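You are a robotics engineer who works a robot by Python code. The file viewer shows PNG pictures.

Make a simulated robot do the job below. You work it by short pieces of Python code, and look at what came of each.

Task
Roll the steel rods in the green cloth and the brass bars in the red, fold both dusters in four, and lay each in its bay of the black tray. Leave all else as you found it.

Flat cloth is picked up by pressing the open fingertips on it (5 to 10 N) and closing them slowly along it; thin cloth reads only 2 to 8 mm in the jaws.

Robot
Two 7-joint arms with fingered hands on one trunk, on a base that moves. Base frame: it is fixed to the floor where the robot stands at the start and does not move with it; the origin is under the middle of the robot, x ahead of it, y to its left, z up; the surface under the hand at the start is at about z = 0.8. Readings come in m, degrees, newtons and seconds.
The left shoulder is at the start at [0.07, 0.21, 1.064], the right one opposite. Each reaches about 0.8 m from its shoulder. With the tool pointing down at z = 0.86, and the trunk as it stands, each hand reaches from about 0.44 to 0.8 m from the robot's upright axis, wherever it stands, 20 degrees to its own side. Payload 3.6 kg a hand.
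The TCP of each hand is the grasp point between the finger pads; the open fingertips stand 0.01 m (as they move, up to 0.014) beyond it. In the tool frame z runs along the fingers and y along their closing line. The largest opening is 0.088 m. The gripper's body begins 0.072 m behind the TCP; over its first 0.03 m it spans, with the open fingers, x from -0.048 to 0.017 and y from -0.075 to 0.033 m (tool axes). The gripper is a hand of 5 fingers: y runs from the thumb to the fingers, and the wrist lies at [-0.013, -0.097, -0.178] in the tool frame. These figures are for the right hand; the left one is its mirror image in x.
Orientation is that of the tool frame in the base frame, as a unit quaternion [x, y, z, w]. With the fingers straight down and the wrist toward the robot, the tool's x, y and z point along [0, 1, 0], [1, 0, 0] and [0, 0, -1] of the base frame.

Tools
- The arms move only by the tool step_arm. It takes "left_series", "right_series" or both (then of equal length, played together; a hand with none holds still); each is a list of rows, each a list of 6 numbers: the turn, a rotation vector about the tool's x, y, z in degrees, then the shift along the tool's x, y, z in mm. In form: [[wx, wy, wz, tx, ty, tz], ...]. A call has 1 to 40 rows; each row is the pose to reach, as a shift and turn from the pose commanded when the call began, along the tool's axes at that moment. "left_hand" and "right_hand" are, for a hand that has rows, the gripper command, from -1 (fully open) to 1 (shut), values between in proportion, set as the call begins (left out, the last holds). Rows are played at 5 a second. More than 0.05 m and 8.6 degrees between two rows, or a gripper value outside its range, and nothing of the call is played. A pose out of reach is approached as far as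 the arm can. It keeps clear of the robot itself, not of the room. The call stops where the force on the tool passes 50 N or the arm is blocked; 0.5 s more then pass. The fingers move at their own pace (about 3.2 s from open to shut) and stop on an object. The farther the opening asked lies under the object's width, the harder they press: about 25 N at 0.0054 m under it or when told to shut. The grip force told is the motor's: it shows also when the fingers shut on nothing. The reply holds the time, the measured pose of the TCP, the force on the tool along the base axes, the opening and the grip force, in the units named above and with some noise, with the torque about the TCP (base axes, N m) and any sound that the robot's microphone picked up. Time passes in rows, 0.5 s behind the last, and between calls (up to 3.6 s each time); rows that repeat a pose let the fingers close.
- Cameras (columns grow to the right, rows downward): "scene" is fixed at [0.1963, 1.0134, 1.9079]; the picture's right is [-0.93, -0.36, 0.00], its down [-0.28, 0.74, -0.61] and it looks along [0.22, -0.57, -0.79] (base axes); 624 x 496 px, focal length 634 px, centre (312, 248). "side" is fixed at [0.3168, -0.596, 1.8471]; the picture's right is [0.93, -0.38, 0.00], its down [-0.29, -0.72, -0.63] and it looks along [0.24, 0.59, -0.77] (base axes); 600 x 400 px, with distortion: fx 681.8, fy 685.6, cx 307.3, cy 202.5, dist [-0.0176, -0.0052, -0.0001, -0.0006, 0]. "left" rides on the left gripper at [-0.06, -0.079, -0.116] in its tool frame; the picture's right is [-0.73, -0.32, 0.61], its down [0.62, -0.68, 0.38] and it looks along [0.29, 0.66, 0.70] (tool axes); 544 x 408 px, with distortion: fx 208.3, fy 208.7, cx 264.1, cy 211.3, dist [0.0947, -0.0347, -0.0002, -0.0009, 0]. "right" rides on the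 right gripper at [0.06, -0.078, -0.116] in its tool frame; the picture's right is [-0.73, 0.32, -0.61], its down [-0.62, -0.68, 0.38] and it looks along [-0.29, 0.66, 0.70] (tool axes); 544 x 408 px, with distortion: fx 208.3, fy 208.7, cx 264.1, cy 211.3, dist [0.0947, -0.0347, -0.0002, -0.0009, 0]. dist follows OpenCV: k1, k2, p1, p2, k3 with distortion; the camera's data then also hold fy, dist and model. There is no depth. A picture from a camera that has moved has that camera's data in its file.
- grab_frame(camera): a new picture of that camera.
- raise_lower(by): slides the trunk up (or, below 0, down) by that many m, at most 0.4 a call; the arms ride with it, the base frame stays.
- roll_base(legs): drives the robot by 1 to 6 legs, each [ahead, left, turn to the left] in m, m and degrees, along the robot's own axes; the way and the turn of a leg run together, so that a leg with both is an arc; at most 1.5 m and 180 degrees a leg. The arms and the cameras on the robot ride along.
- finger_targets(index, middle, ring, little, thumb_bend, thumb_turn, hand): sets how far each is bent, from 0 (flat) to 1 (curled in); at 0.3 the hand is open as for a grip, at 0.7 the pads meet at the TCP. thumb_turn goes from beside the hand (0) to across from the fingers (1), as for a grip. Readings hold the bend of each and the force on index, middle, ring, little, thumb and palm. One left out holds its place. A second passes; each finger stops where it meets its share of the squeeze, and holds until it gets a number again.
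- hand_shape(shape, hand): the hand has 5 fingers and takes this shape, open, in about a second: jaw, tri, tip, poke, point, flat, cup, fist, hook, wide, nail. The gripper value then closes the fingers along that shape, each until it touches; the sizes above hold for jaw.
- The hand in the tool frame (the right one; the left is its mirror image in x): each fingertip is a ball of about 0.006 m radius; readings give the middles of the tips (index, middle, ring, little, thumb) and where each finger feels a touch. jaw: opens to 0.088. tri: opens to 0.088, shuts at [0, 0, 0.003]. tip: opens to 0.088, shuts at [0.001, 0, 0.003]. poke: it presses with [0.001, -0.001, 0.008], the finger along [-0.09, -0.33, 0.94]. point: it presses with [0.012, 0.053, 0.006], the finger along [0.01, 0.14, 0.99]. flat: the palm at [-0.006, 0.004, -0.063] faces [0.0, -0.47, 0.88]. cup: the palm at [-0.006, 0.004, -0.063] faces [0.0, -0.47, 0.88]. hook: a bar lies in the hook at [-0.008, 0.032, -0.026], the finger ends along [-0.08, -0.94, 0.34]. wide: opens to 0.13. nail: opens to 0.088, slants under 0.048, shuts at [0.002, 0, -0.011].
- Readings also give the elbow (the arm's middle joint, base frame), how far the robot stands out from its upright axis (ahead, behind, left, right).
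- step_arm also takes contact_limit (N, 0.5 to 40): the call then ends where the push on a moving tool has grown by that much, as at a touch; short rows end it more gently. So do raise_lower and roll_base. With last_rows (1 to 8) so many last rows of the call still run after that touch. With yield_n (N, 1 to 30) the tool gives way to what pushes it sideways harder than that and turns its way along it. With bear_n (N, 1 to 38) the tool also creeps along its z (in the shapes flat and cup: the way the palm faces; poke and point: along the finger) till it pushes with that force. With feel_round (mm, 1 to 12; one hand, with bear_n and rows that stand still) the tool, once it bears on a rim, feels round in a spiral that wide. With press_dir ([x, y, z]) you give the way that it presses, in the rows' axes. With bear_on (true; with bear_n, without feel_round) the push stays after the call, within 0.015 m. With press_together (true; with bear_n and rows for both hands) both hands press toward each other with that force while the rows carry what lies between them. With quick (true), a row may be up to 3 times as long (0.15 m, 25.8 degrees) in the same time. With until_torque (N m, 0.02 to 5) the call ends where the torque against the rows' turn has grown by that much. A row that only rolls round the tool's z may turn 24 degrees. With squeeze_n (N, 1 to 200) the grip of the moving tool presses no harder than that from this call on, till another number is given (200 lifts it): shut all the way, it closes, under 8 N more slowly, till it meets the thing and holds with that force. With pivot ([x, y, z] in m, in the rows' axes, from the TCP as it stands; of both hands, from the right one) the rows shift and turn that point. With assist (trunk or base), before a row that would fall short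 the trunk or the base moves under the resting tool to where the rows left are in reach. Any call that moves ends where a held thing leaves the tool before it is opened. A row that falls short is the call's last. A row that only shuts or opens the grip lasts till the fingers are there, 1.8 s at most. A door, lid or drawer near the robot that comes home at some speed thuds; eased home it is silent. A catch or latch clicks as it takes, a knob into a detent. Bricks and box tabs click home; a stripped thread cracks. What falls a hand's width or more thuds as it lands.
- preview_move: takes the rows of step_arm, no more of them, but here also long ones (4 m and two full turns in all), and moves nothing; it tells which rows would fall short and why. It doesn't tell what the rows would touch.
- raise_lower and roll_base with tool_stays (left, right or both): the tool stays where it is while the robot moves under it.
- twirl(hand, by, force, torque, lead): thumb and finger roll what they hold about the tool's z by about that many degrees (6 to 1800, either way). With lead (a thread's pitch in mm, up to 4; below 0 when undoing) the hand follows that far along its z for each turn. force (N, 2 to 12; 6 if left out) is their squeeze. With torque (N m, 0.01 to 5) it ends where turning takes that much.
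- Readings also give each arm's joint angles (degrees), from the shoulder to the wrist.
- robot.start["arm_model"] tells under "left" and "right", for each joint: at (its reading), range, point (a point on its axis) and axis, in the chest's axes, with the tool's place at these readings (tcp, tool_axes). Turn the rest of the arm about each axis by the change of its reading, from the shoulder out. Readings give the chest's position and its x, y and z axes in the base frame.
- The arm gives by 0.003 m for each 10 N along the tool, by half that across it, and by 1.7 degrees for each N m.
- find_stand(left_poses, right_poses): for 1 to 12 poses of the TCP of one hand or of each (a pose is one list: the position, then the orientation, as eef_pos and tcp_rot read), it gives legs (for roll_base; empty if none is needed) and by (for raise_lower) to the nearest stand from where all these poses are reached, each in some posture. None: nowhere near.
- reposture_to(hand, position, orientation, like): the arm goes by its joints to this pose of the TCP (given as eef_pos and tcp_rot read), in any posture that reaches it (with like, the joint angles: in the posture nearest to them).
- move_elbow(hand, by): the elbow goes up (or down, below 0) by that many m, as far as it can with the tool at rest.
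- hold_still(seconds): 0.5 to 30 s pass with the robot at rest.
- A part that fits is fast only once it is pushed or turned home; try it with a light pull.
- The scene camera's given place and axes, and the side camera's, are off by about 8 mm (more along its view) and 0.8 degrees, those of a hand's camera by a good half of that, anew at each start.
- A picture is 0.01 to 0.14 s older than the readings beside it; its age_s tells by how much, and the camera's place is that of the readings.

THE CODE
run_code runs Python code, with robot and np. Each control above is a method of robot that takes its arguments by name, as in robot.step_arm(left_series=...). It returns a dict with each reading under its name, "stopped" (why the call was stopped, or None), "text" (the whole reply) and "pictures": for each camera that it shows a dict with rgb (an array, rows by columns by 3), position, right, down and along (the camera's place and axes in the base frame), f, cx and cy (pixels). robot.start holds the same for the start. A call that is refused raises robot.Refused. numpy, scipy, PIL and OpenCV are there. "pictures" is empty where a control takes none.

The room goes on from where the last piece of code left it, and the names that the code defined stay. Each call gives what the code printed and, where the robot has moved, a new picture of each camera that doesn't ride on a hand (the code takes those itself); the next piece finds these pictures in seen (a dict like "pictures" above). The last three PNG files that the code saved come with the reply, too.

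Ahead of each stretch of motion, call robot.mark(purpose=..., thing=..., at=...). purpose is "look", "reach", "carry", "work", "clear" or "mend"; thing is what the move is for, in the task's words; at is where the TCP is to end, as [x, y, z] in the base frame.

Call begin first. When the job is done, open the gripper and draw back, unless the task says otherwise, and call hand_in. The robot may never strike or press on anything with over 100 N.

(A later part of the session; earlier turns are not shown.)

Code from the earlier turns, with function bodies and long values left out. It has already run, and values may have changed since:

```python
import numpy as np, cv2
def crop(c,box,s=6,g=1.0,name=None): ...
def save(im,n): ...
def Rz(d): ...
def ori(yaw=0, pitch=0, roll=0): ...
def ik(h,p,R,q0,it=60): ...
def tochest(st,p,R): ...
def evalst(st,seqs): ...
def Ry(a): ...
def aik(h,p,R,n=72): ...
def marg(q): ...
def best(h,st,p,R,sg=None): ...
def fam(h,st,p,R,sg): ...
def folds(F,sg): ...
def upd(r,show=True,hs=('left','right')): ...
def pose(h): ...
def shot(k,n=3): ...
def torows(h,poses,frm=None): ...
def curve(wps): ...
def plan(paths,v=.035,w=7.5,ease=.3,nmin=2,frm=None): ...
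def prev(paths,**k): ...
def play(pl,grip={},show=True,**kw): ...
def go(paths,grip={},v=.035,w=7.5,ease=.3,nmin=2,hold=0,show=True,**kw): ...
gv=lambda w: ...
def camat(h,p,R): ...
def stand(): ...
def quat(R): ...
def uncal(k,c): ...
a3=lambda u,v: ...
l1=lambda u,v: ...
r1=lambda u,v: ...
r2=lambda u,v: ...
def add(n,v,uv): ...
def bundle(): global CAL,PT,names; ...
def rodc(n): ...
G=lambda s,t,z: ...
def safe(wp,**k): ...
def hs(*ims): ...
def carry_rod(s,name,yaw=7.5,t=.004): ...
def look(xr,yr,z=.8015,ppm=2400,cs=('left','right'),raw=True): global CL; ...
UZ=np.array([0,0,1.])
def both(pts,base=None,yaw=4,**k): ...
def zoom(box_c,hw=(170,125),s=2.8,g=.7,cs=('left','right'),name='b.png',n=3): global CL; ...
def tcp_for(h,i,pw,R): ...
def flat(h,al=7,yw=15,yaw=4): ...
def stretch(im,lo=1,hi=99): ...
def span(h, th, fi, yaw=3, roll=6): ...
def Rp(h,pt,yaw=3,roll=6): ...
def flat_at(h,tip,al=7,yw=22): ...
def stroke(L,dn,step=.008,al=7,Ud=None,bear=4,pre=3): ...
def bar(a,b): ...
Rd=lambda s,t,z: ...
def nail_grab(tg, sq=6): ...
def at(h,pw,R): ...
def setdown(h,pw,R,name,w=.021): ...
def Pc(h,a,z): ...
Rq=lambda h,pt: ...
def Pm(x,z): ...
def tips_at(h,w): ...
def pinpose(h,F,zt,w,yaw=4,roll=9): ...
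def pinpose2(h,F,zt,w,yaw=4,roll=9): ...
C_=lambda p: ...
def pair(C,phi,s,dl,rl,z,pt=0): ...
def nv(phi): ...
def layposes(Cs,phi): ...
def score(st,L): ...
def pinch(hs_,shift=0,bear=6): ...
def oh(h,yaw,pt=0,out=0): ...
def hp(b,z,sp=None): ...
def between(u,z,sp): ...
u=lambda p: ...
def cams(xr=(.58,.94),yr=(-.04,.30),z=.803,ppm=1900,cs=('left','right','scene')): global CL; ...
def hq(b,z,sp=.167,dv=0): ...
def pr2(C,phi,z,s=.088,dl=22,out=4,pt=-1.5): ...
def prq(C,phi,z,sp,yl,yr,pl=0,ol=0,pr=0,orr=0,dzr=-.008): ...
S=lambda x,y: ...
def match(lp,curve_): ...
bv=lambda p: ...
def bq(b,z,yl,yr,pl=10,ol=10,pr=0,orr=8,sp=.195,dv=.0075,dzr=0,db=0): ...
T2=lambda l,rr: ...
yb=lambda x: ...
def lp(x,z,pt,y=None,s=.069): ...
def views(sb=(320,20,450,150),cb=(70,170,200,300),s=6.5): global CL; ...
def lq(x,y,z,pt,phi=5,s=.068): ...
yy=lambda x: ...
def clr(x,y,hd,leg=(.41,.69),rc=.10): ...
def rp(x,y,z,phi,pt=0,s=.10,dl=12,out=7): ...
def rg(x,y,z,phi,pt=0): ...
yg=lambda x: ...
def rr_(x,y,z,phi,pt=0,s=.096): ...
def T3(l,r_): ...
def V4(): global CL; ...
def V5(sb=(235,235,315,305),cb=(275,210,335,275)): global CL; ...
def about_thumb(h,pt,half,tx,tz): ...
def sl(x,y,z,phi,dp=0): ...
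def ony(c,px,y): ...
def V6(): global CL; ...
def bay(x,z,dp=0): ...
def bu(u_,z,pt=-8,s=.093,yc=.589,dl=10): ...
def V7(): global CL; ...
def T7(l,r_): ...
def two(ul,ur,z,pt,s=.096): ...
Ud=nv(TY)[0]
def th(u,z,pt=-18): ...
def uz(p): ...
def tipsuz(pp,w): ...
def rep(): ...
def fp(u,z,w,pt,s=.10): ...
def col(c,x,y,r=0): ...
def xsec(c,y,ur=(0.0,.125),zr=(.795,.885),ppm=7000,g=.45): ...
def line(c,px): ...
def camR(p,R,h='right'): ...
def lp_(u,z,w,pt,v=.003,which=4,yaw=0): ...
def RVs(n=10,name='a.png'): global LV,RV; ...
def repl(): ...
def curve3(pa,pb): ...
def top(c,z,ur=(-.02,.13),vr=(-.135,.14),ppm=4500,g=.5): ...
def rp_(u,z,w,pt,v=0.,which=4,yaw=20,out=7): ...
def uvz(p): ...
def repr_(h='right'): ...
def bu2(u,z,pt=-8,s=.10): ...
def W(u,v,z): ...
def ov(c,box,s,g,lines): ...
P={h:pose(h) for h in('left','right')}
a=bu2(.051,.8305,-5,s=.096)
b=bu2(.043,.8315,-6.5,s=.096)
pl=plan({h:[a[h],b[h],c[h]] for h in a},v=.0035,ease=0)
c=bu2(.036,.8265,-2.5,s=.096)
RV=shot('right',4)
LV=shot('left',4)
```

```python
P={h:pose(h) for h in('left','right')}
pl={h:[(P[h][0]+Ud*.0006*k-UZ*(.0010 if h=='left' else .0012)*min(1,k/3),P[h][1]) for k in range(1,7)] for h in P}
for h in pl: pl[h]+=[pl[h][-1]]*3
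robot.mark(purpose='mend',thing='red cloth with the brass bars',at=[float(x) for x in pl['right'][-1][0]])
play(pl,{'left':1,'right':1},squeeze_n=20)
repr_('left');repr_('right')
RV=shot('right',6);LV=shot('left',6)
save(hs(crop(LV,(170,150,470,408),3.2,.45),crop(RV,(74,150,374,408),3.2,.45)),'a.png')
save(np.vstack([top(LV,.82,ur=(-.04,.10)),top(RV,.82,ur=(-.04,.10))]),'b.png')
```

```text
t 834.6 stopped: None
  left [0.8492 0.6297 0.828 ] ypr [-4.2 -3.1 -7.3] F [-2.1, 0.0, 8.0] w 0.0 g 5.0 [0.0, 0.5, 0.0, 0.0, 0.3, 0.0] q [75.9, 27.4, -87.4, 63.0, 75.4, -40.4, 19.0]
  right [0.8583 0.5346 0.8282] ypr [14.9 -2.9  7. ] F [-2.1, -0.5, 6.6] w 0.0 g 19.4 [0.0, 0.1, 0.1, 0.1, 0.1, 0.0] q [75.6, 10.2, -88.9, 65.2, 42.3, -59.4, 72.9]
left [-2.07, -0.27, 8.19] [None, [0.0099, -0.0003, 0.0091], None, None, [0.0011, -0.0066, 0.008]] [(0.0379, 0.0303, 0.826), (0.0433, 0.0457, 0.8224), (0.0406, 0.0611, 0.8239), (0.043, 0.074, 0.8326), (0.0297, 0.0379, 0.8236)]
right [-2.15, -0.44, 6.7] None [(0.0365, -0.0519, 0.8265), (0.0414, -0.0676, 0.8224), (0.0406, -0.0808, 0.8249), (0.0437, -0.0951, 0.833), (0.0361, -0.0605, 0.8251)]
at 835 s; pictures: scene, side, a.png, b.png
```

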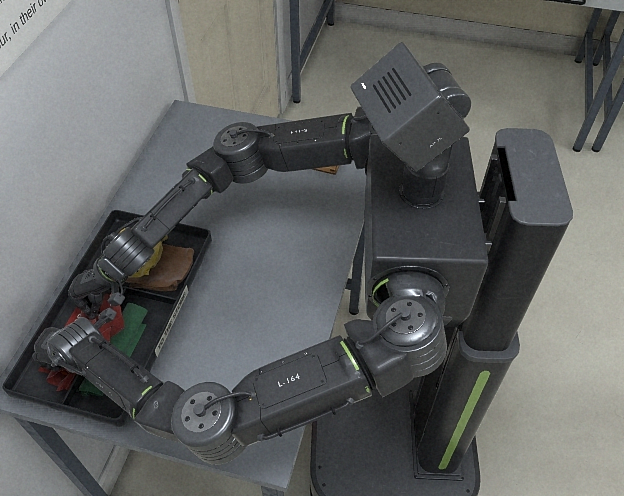

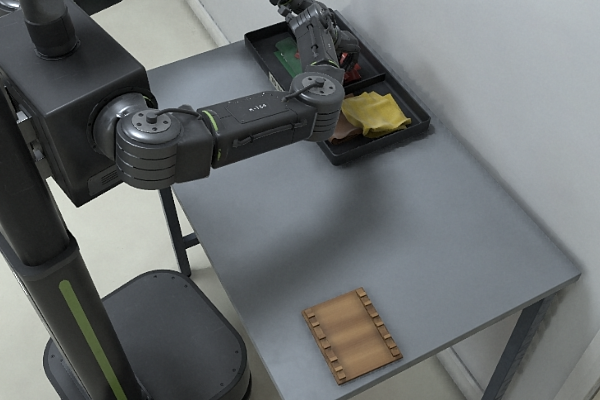

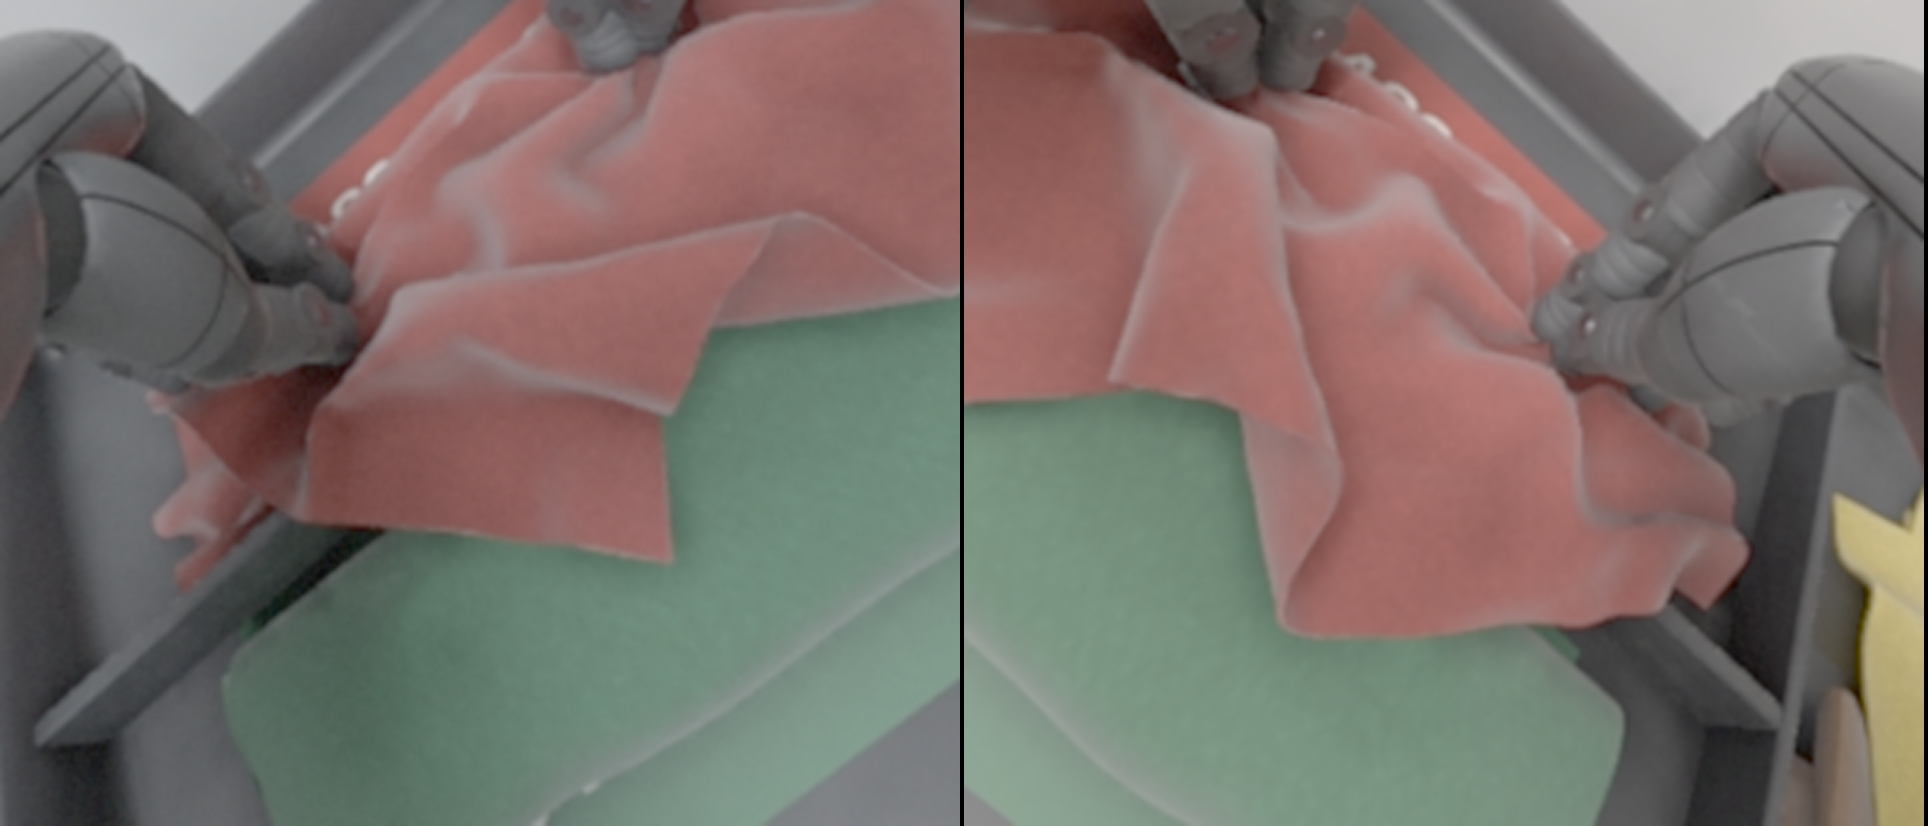

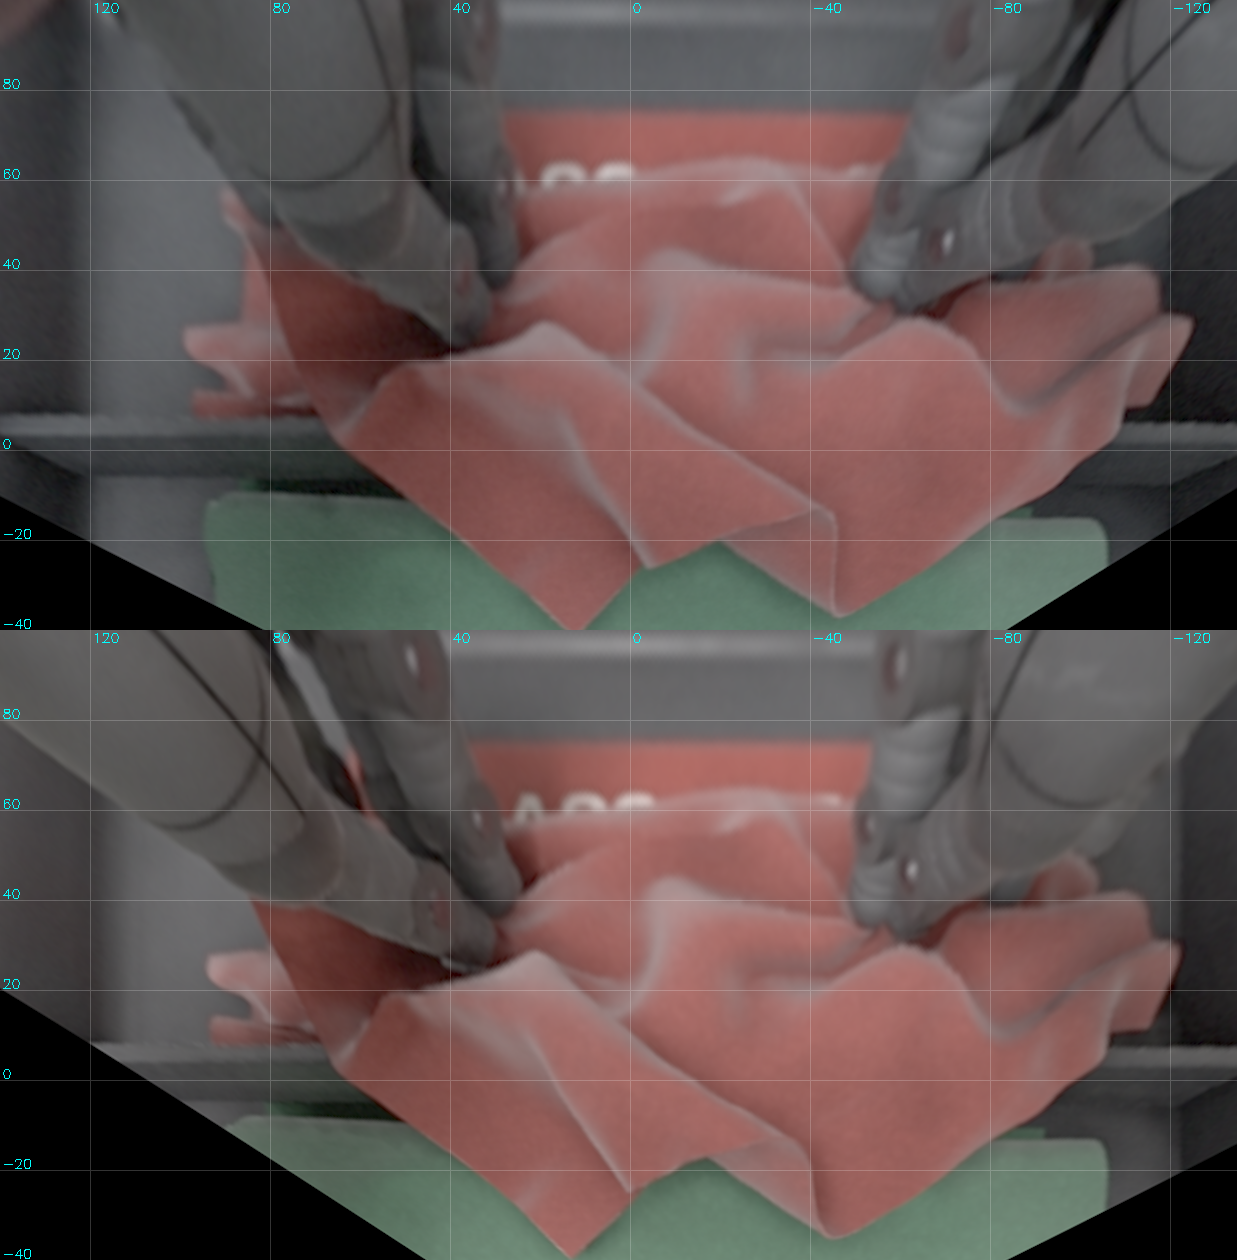

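```python
P={h:pose(h) for h in('left','right')}
dz=[.001,.0018,.0024,.0028,.003,.0032,.005,.009,.014,.019,.024,.028,.031,.033,.033,.033]
pl={h:[(P[h][0]+UZ*d+Ud*max(0,d-.003)*.1,P[h][1]) for d in dz] for h in P}
robot.mark(purpose='work',thing='red cloth with the brass bars',at=[float(x) for x in pl['right'][-1][0]])
play(pl)
repr_('left');repr_('right')
RV=shot('right',6);LV=shot('left',6)
save(hs(crop(LV,(170,150,470,408),3.2,.45),crop(RV,(74,150,374,408),3.2,.45)),'a.png')
scene=shot('scene',8)
save(hs(crop(scene,(35,345,95,405),13,.55),crop(scene,(70,280,135,340),13,.55)),'b.png')
```

```text
t 838.2 stopped: None
  left [0.8534 0.6302 0.8568] ypr [-4.  -3.  -7.4] F [0.1, -0.2, -0.1] w 0.0 g 3.2 [0.1, 0.0, 0.0, 0.0, 0.0, 0.0] q [78.4, 28.2, -86.1, 64.9, 75.9, -43.8, 19.6]
  right [0.8625 0.5351 0.8571] ypr [14.8 -2.8  6.9] F [-0.7, -0.3, -0.6] w 0.0 g 20.1 [0.1, 0.0, 0.1, 0.1, 0.0, 0.1] q [78.0, 11.0, -87.0, 67.2, 44.2, -62.5, 71.4]
left [-0.06, -0.55, -0.08] None [(0.0416, 0.0288, 0.8552), (0.0439, 0.047, 0.8523), (0.0486, 0.0586, 0.8532), (0.051, 0.0718, 0.8622), (0.0441, 0.0385, 0.8573)]
right [-0.61, -0.18, -0.7] None [(0.0408, -0.0518, 0.8554), (0.0456, -0.0675, 0.8514), (0.0448, -0.0807, 0.8539), (0.0479, -0.095, 0.8619), (0.0393, -0.0594, 0.8541)]
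at 838 s; pictures: scene, side, a.png, b.png
```

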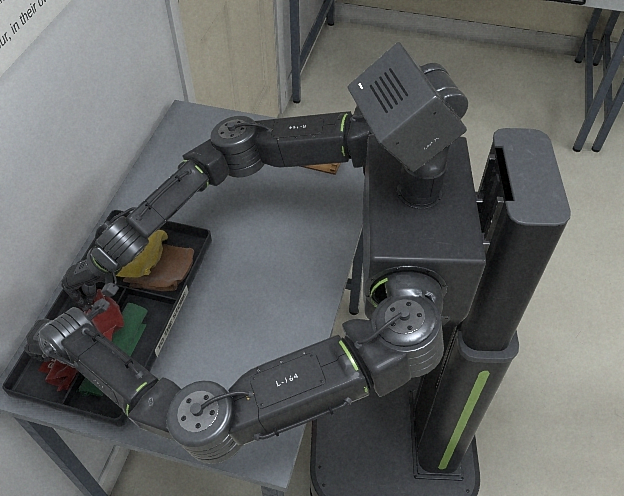

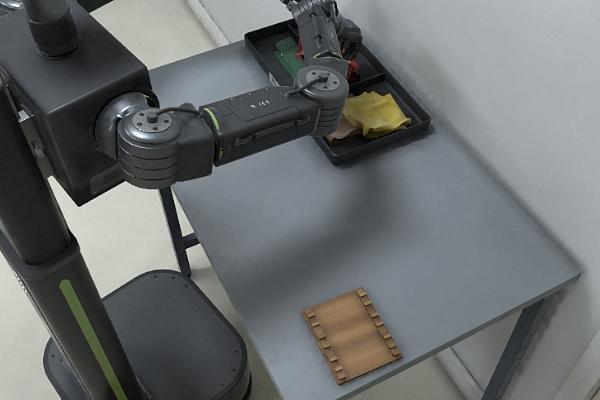

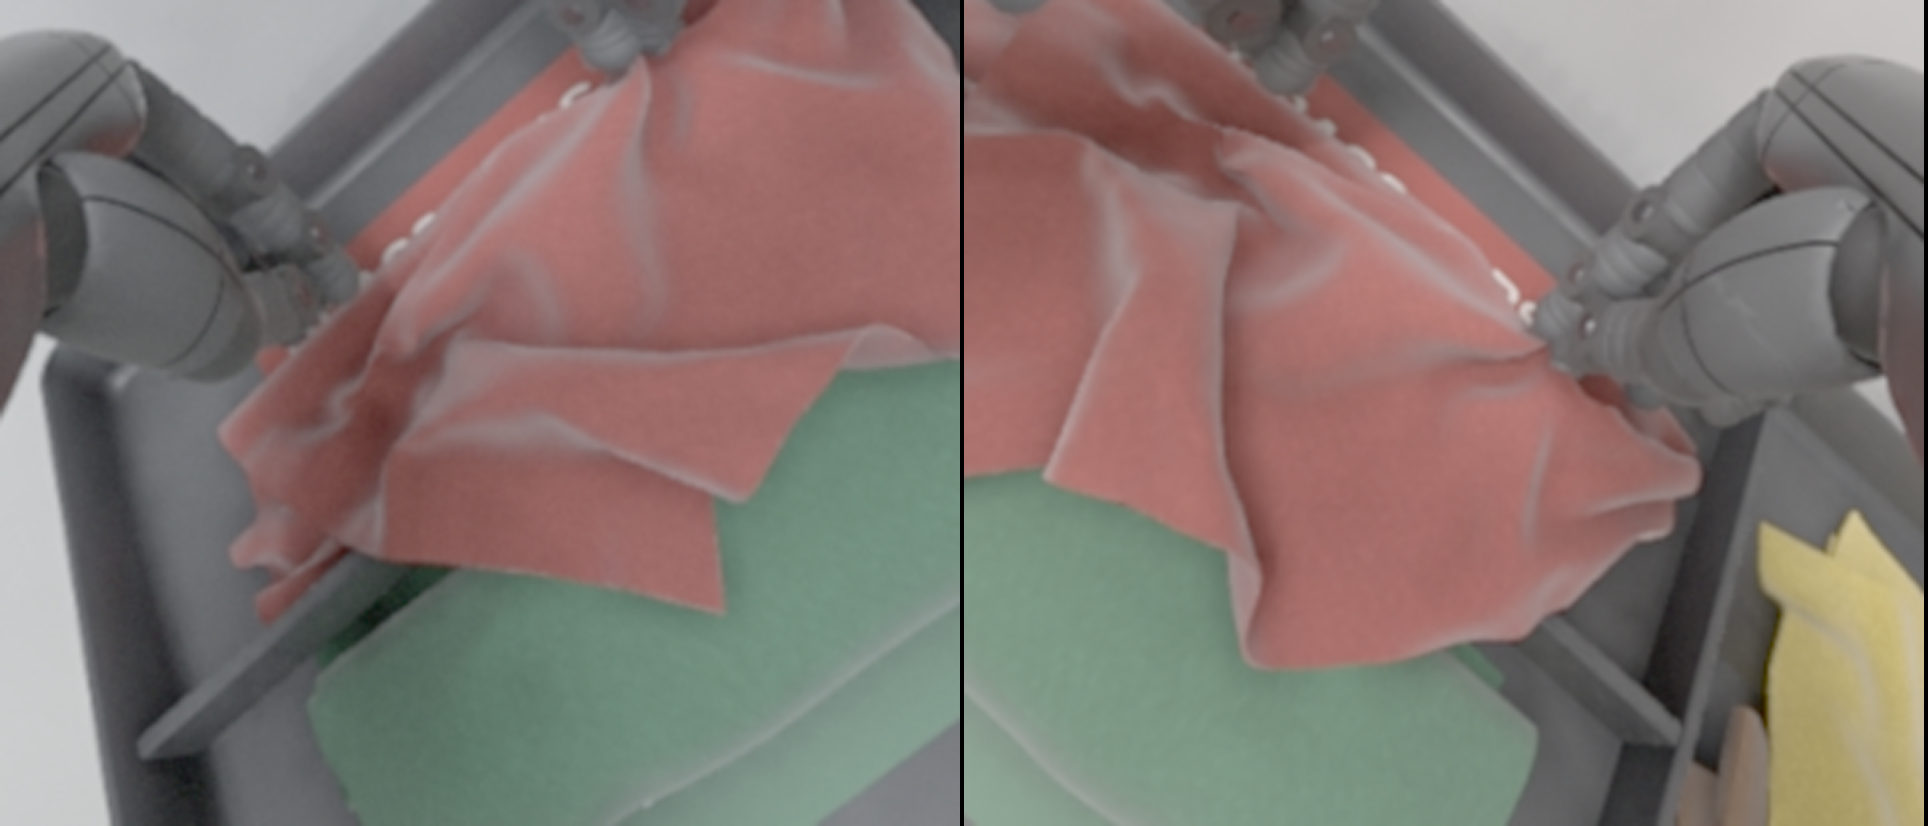

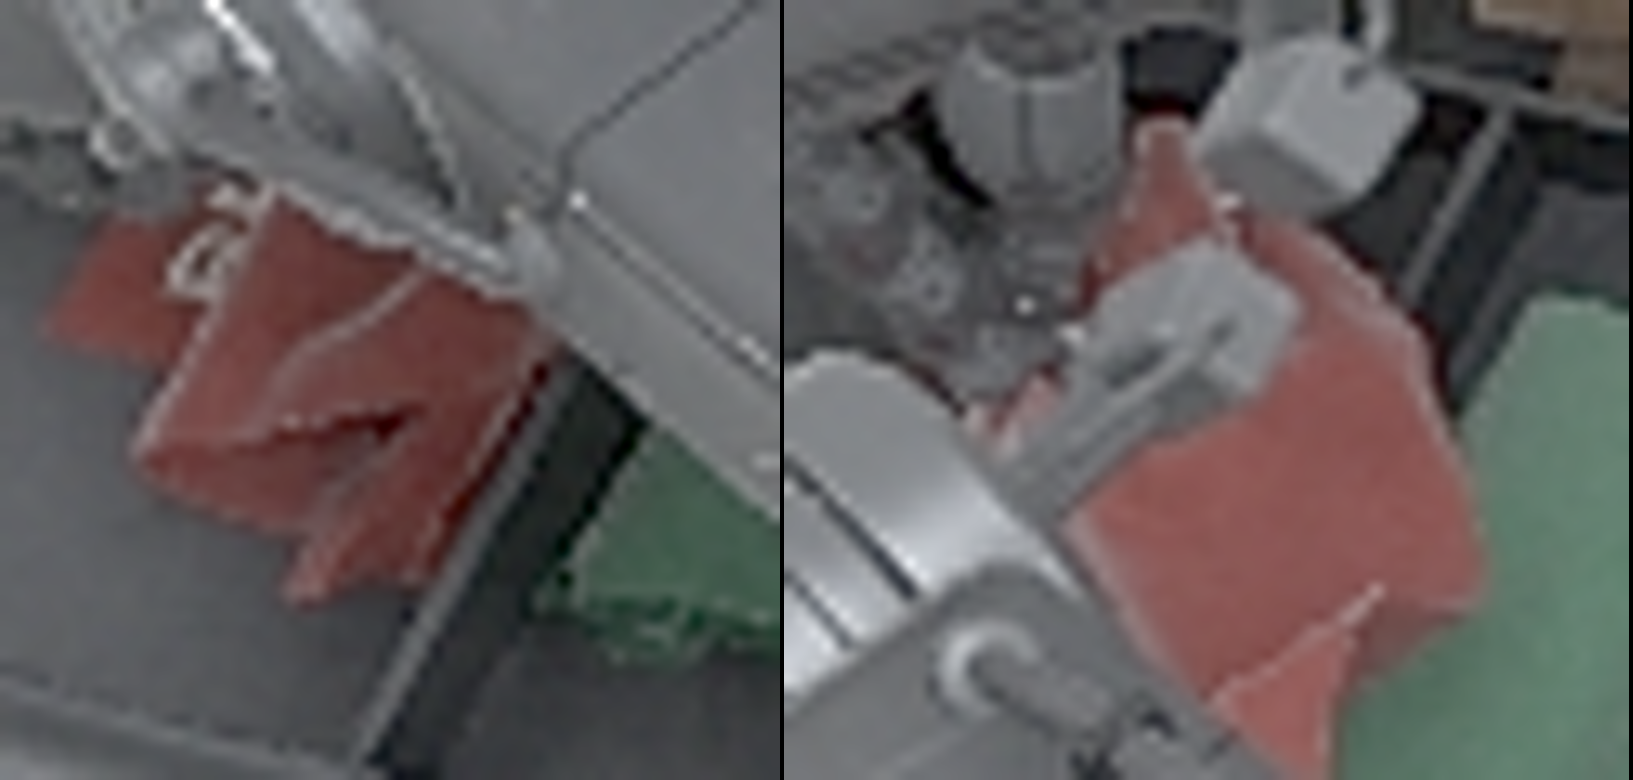

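```python
p,R=pose('right')
pl={'right':[(p+UZ*d,R) for d in list(np.linspace(.0025,.015,6))+[.015]*3]}
robot.mark(purpose='mend',thing='red cloth with the brass bars',at=[float(x) for x in pl['right'][-1][0]])
play(pl)
repr_('right')
RV=shot('right',6);LV=shot('left',6)
save(hs(crop(LV,(170,100,470,408),3.0,.45),crop(RV,(74,150,374,408),3.2,.45)),'a.png')
save(np.vstack([top(LV,.82,ur=(-.04,.10)),top(RV,.82,ur=(-.04,.10))]),'b.png')
```

```text
t 840.1 stopped: None
  right [0.8632 0.5351 0.872 ] ypr [14.8 -2.8  6.9] F [-0.4, -0.5, -0.6] w 0.0 g 19.8 [0.0, 0.1, 0.1, 0.1, 0.0, 0.0] q [80.0, 11.3, -87.6, 67.9, 46.2, -63.3, 71.3]
right [-0.23, -0.52, -0.41] None [(0.0415, -0.0519, 0.8703), (0.0463, -0.0675, 0.8663), (0.0455, -0.0808, 0.8688), (0.0486, -0.095, 0.8768), (0.04, -0.0594, 0.869)]
at 840 s; pictures: scene, side, a.png, b.png
```

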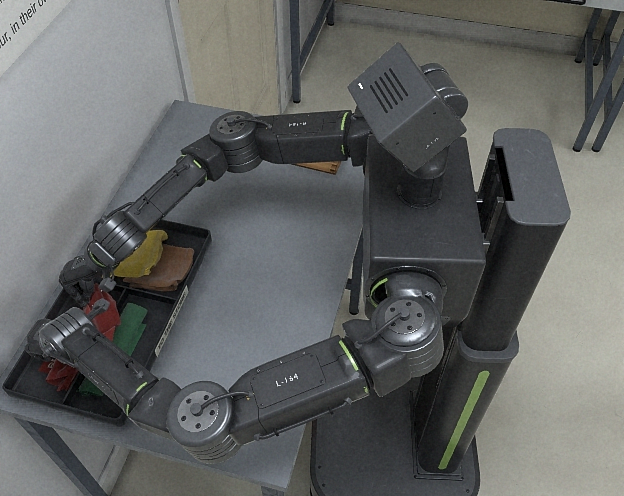

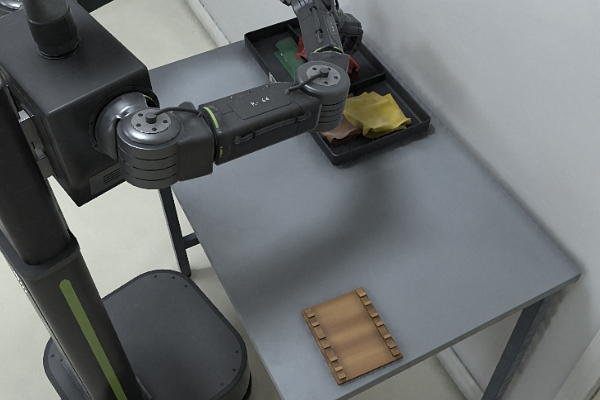

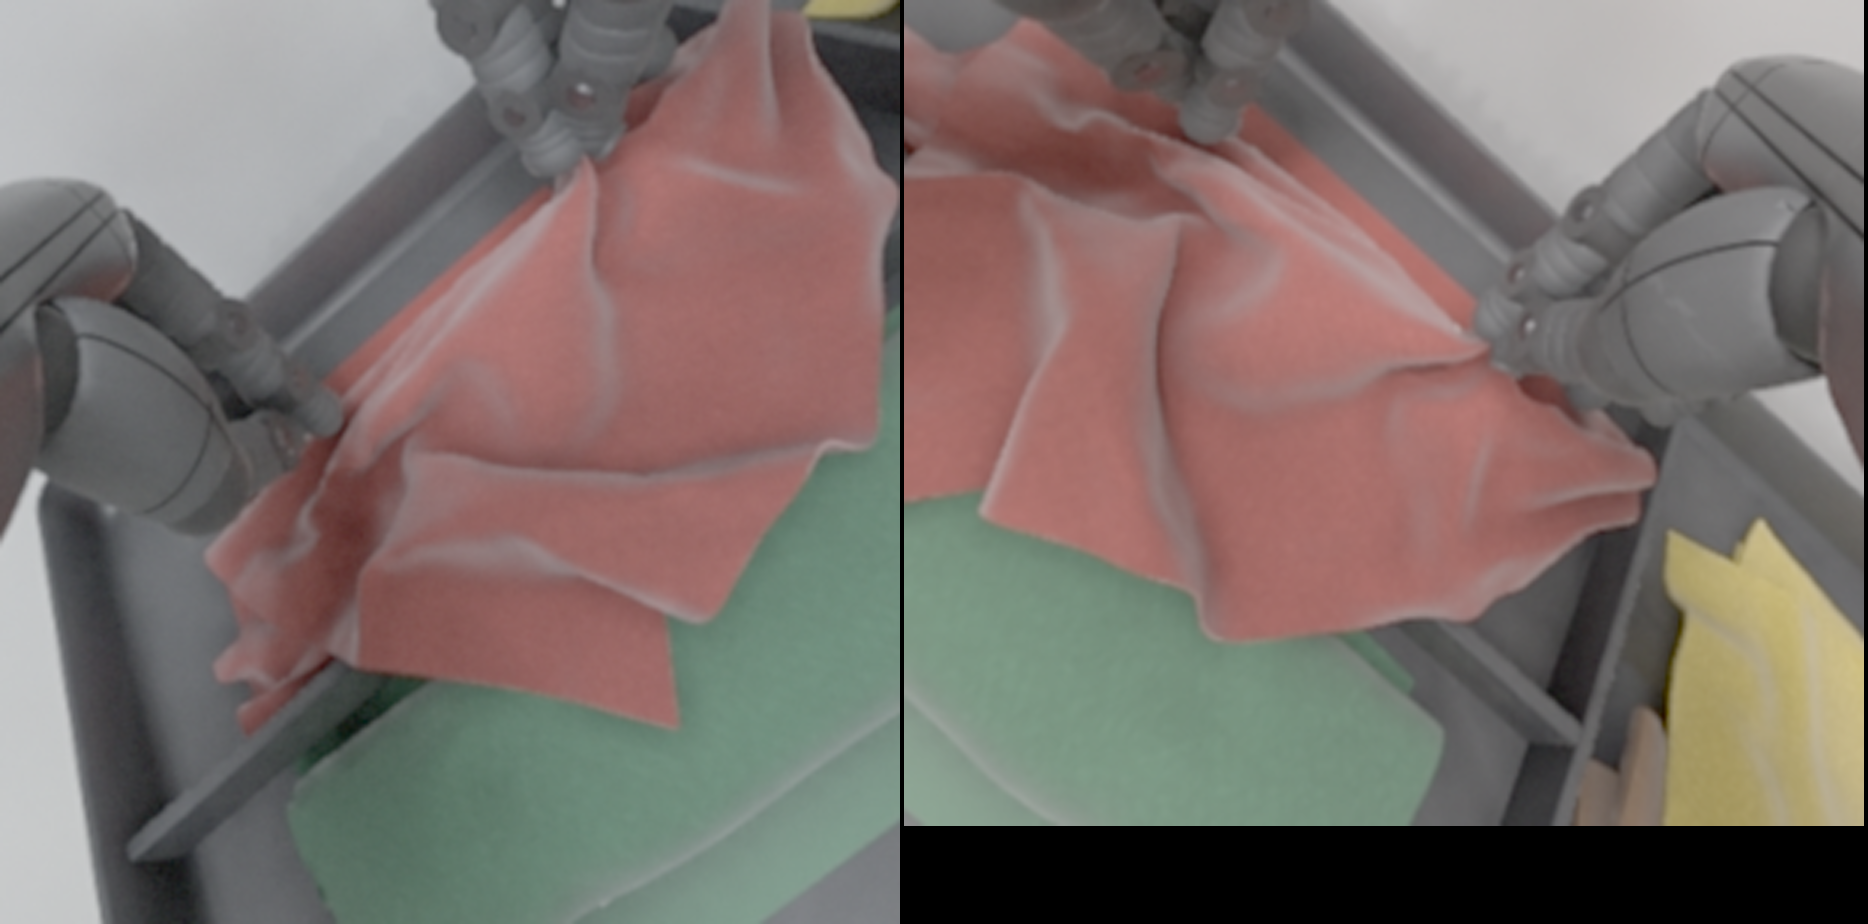

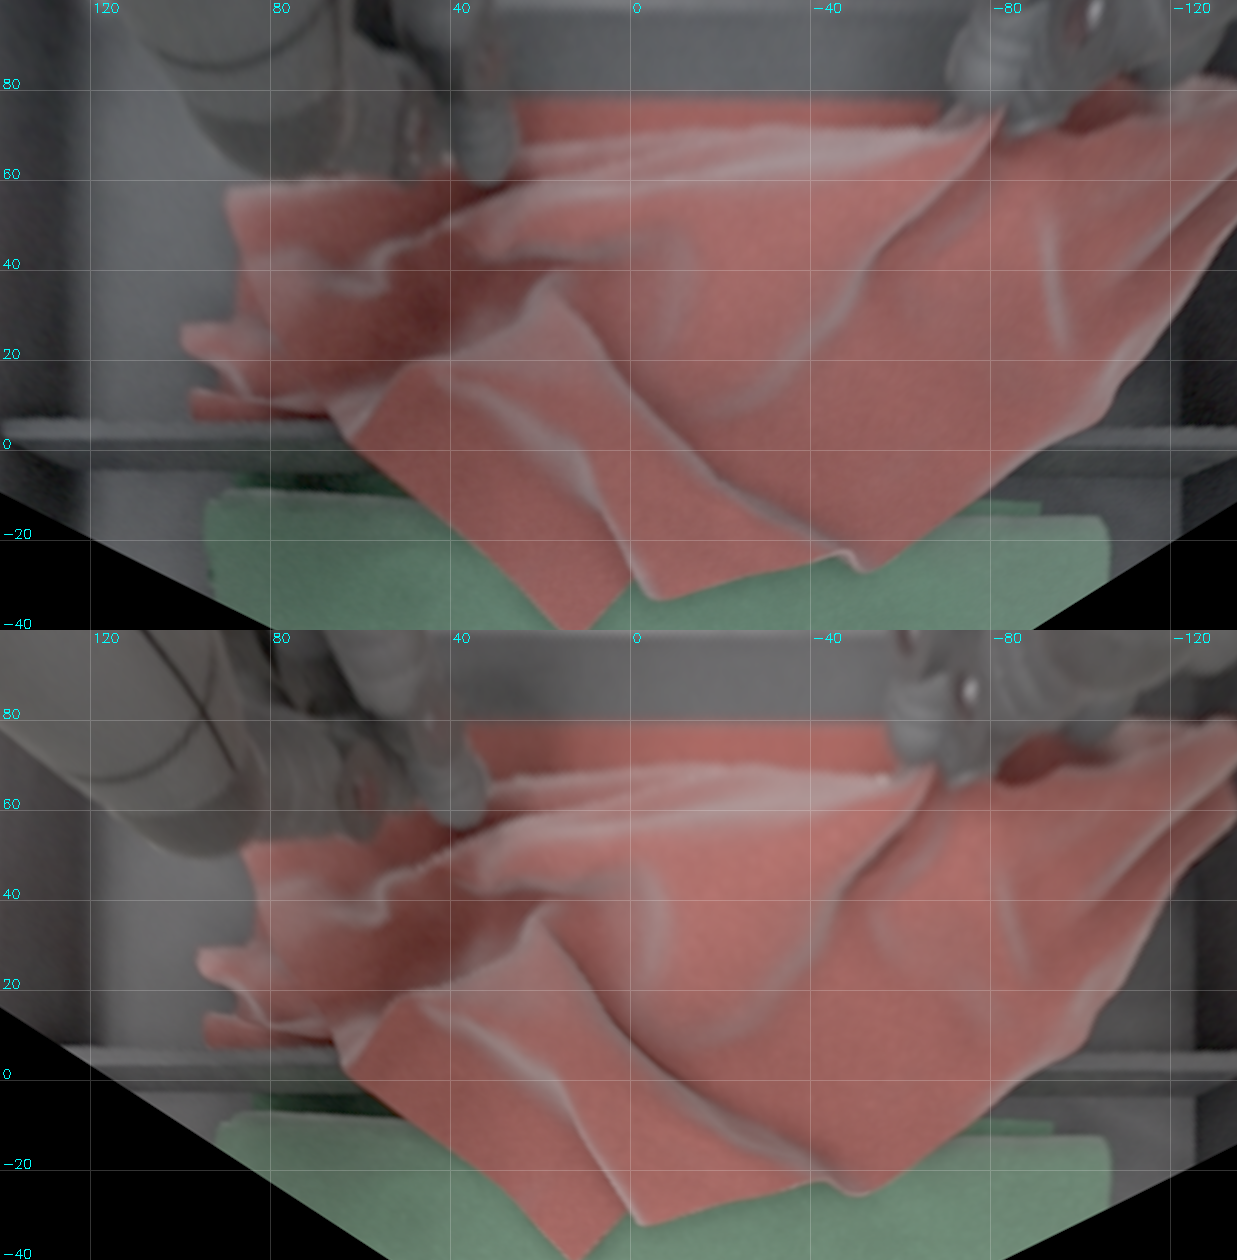

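```python
m=bu2(.027,.846,-3,s=.096);tg=bu2(.022,.824,-3,s=.096)
wp={'left':[bu2(.028,.846,-3,s=.096)['left'],bu2(.023,.836,-3,s=.096)['left'],tg['left']],'right':[bu2(.027,.852,-3,s=.096)['right'],bu2(.022,.838,-3,s=.096)['right'],tg['right']]}
pl=plan({h:w[:2] for h,w in wp.items()},v=.006,ease=0)
for h in pl:
    p0,R0_=pl[h][-1]
    pl[h]+=[(p0+(wp[h][-1][0]-p0)*k/7,R0_) for k in range(1,8)]
robot.mark(purpose='mend',thing='red cloth with the brass bars',at=[float(x) for x in tg['right'][0]])
play(pl,contact_limit=5)
repr_('left');repr_('right')
RV=shot('right',6);LV=shot('left',6)
save(hs(crop(LV,(170,150,470,408),3.2,.45),crop(RV,(74,150,374,408),3.2,.45)),'a.png')
save(np.vstack([top(LV,.82,ur=(-.05,.09)),top(RV,.82,ur=(-.05,.09))]),'b.png')
```

```text
t 843.8 stopped: stopped in row 15 (right hand): the force on the tool changed by as much as was asked; the commanded pose now lies on the row's line, as far along as the tool got
  left [0.8332 0.6297 0.828 ] ypr [-4.2 -2.7 -7. ] F [0.1, 0.7, 0.5] w 0.0 g 20.2 [0.0, 0.1, 0.0, 0.1, 0.0, 0.0] q [76.6, 31.2, -89.0, 70.3, 72.1, -40.9, 24.5]
  right [0.841  0.5335 0.8295] ypr [14.8 -2.8  6.9] F [-0.4, -0.5, 2.0] w 0.0 g 20.3 [0.0, 0.1, 0.0, 0.0, 0.0, 0.0] q [75.5, 12.1, -89.0, 71.7, 40.5, -62.8, 76.5]
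left None None [(0.021, 0.0326, 0.8264), (0.0241, 0.0469, 0.8227), (0.0252, 0.0625, 0.8238), (0.0272, 0.0745, 0.8334), (0.0295, 0.0378, 0.8307)]
right None None [(0.0192, -0.0514, 0.8278), (0.024, -0.0671, 0.8238), (0.0232, -0.0803, 0.8263), (0.0263, -0.0946, 0.8343), (0.0178, -0.059, 0.8265)]
at 844 s; pictures: scene, side, a.png, b.png
```

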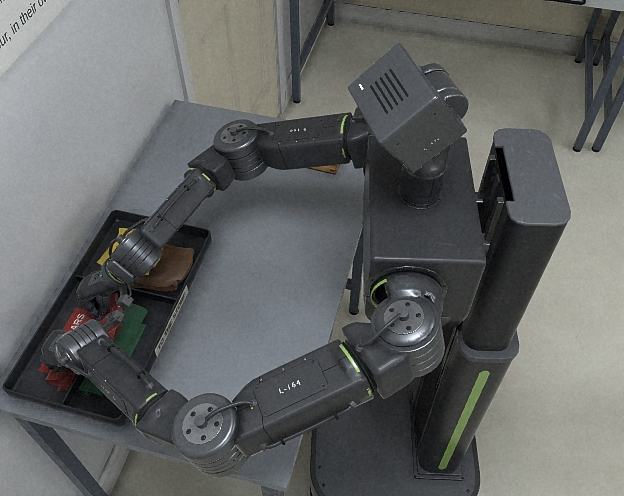

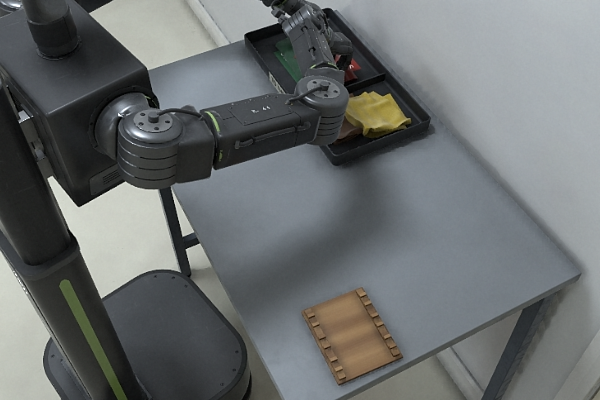

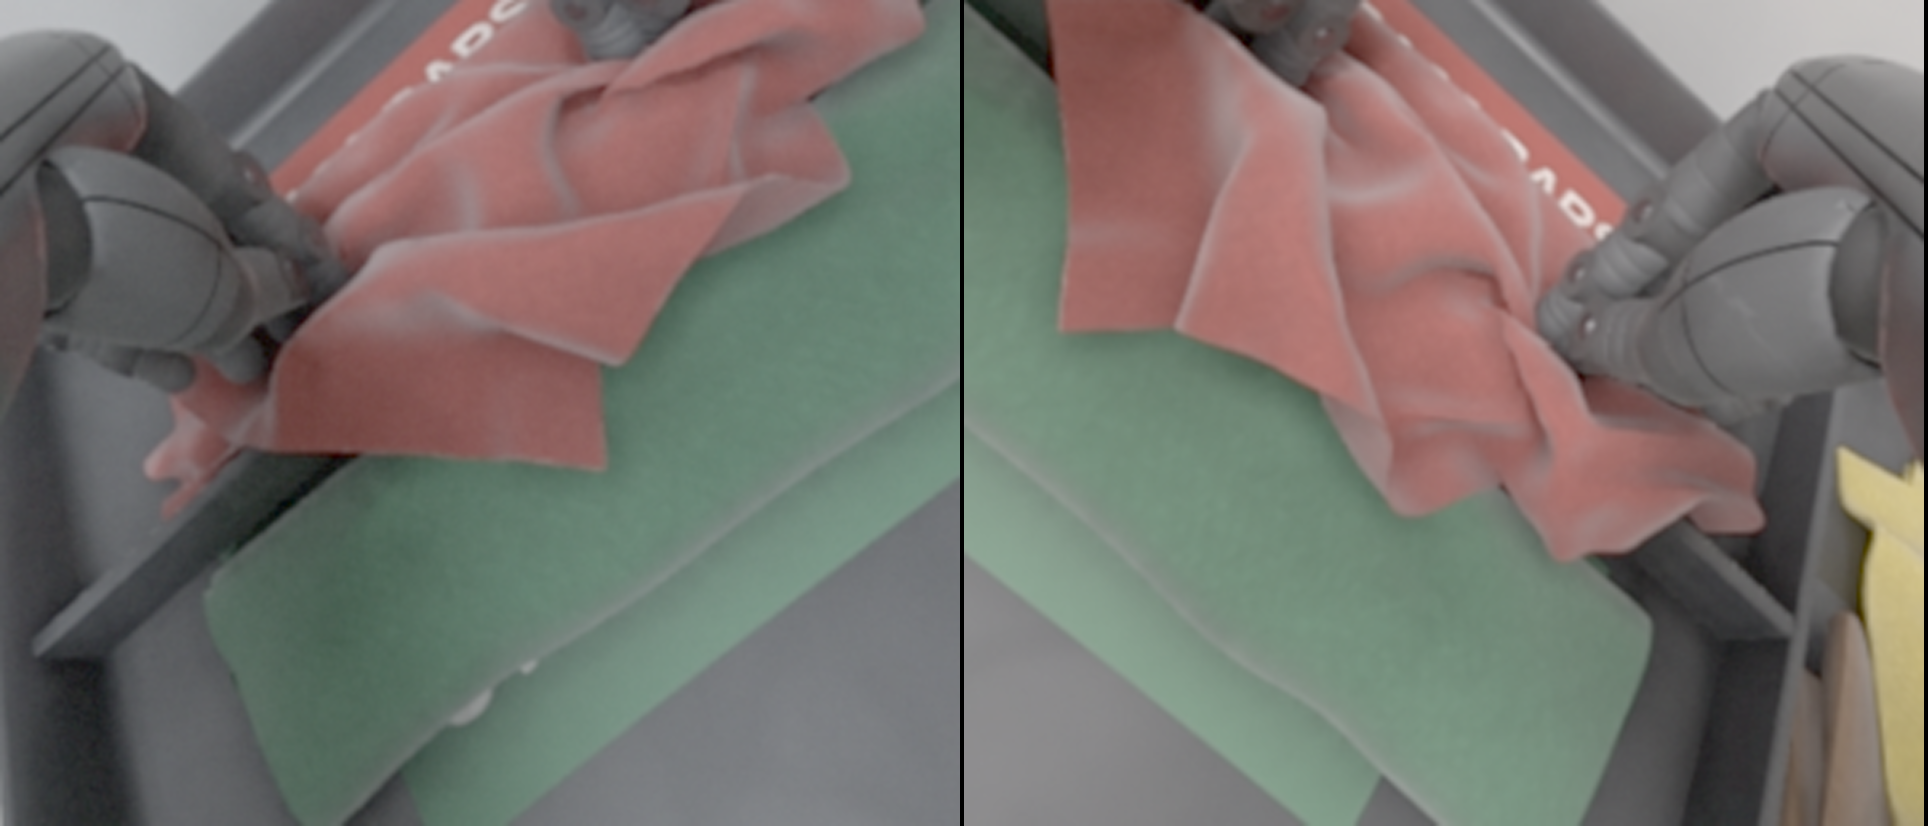

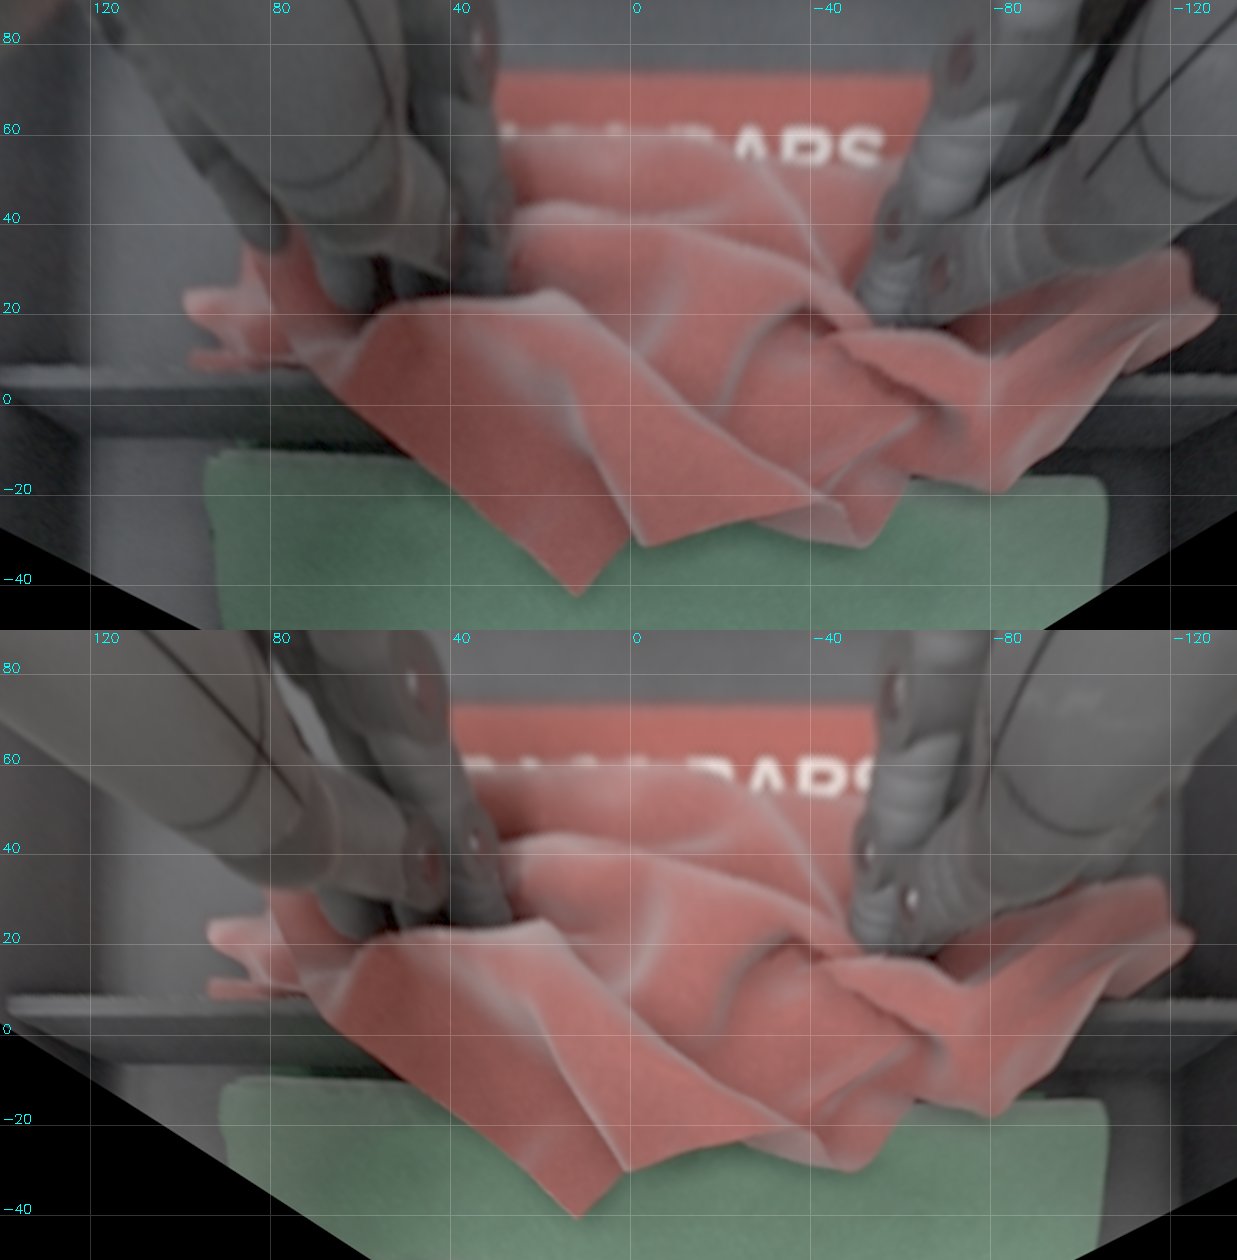

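```python
P={h:pose(h) for h in('left','right')}
pl={h:[(P[h][0]+Ud*d,P[h][1]) for d in [0,0]+list(np.linspace(.002,.037,12))] for h in P}
robot.mark(purpose='mend',thing='red cloth with the brass bars',at=[float(x) for x in pl['right'][-1][0]])
play(pl,bear_n=5)
repr_('left');repr_('right')
RV=shot('right',8);LV=shot('left',8)
save(hs(crop(LV,(170,150,470,408),3.2,.45),crop(RV,(74,150,374,408),3.2,.45)),'a.png')
save(np.vstack([top(LV,.82,ur=(-.03,.11)),top(RV,.82,ur=(-.03,.11))]),'b.png')
```

```text
t 847.3 stopped: None
  left [0.8694 0.6314 0.8232] ypr [-4.2 -2.8 -7. ] F [-2.4, 0.0, 4.2] w 0.0 g 20.2 [0.1, 0.1, 0.0, 0.1, 0.0, 0.1] q [75.6, 22.5, -86.0, 53.8, 79.0, -40.5, 12.4]
  right [0.8768 0.5369 0.8292] ypr [14.7 -2.8  7.2] F [-2.1, -0.9, 4.6] w 0.0 g 19.8 [0.0, 0.1, 0.0, 0.1, 0.0, 0.1] q [75.5, 8.2, -87.3, 59.1, 43.9, -57.2, 68.5]
left None None [(0.0565, 0.0309, 0.8205), (0.0597, 0.045, 0.8188), (0.0614, 0.0596, 0.8195), (0.0634, 0.0728, 0.8287), (0.0646, 0.0358, 0.8246)]
right None None [(0.0552, -0.0514, 0.8276), (0.06, -0.067, 0.8234), (0.0591, -0.0802, 0.8258), (0.0622, -0.0945, 0.8338), (0.0537, -0.0589, 0.8262)]
at 847 s; pictures: scene, side, a.png, b.png
```

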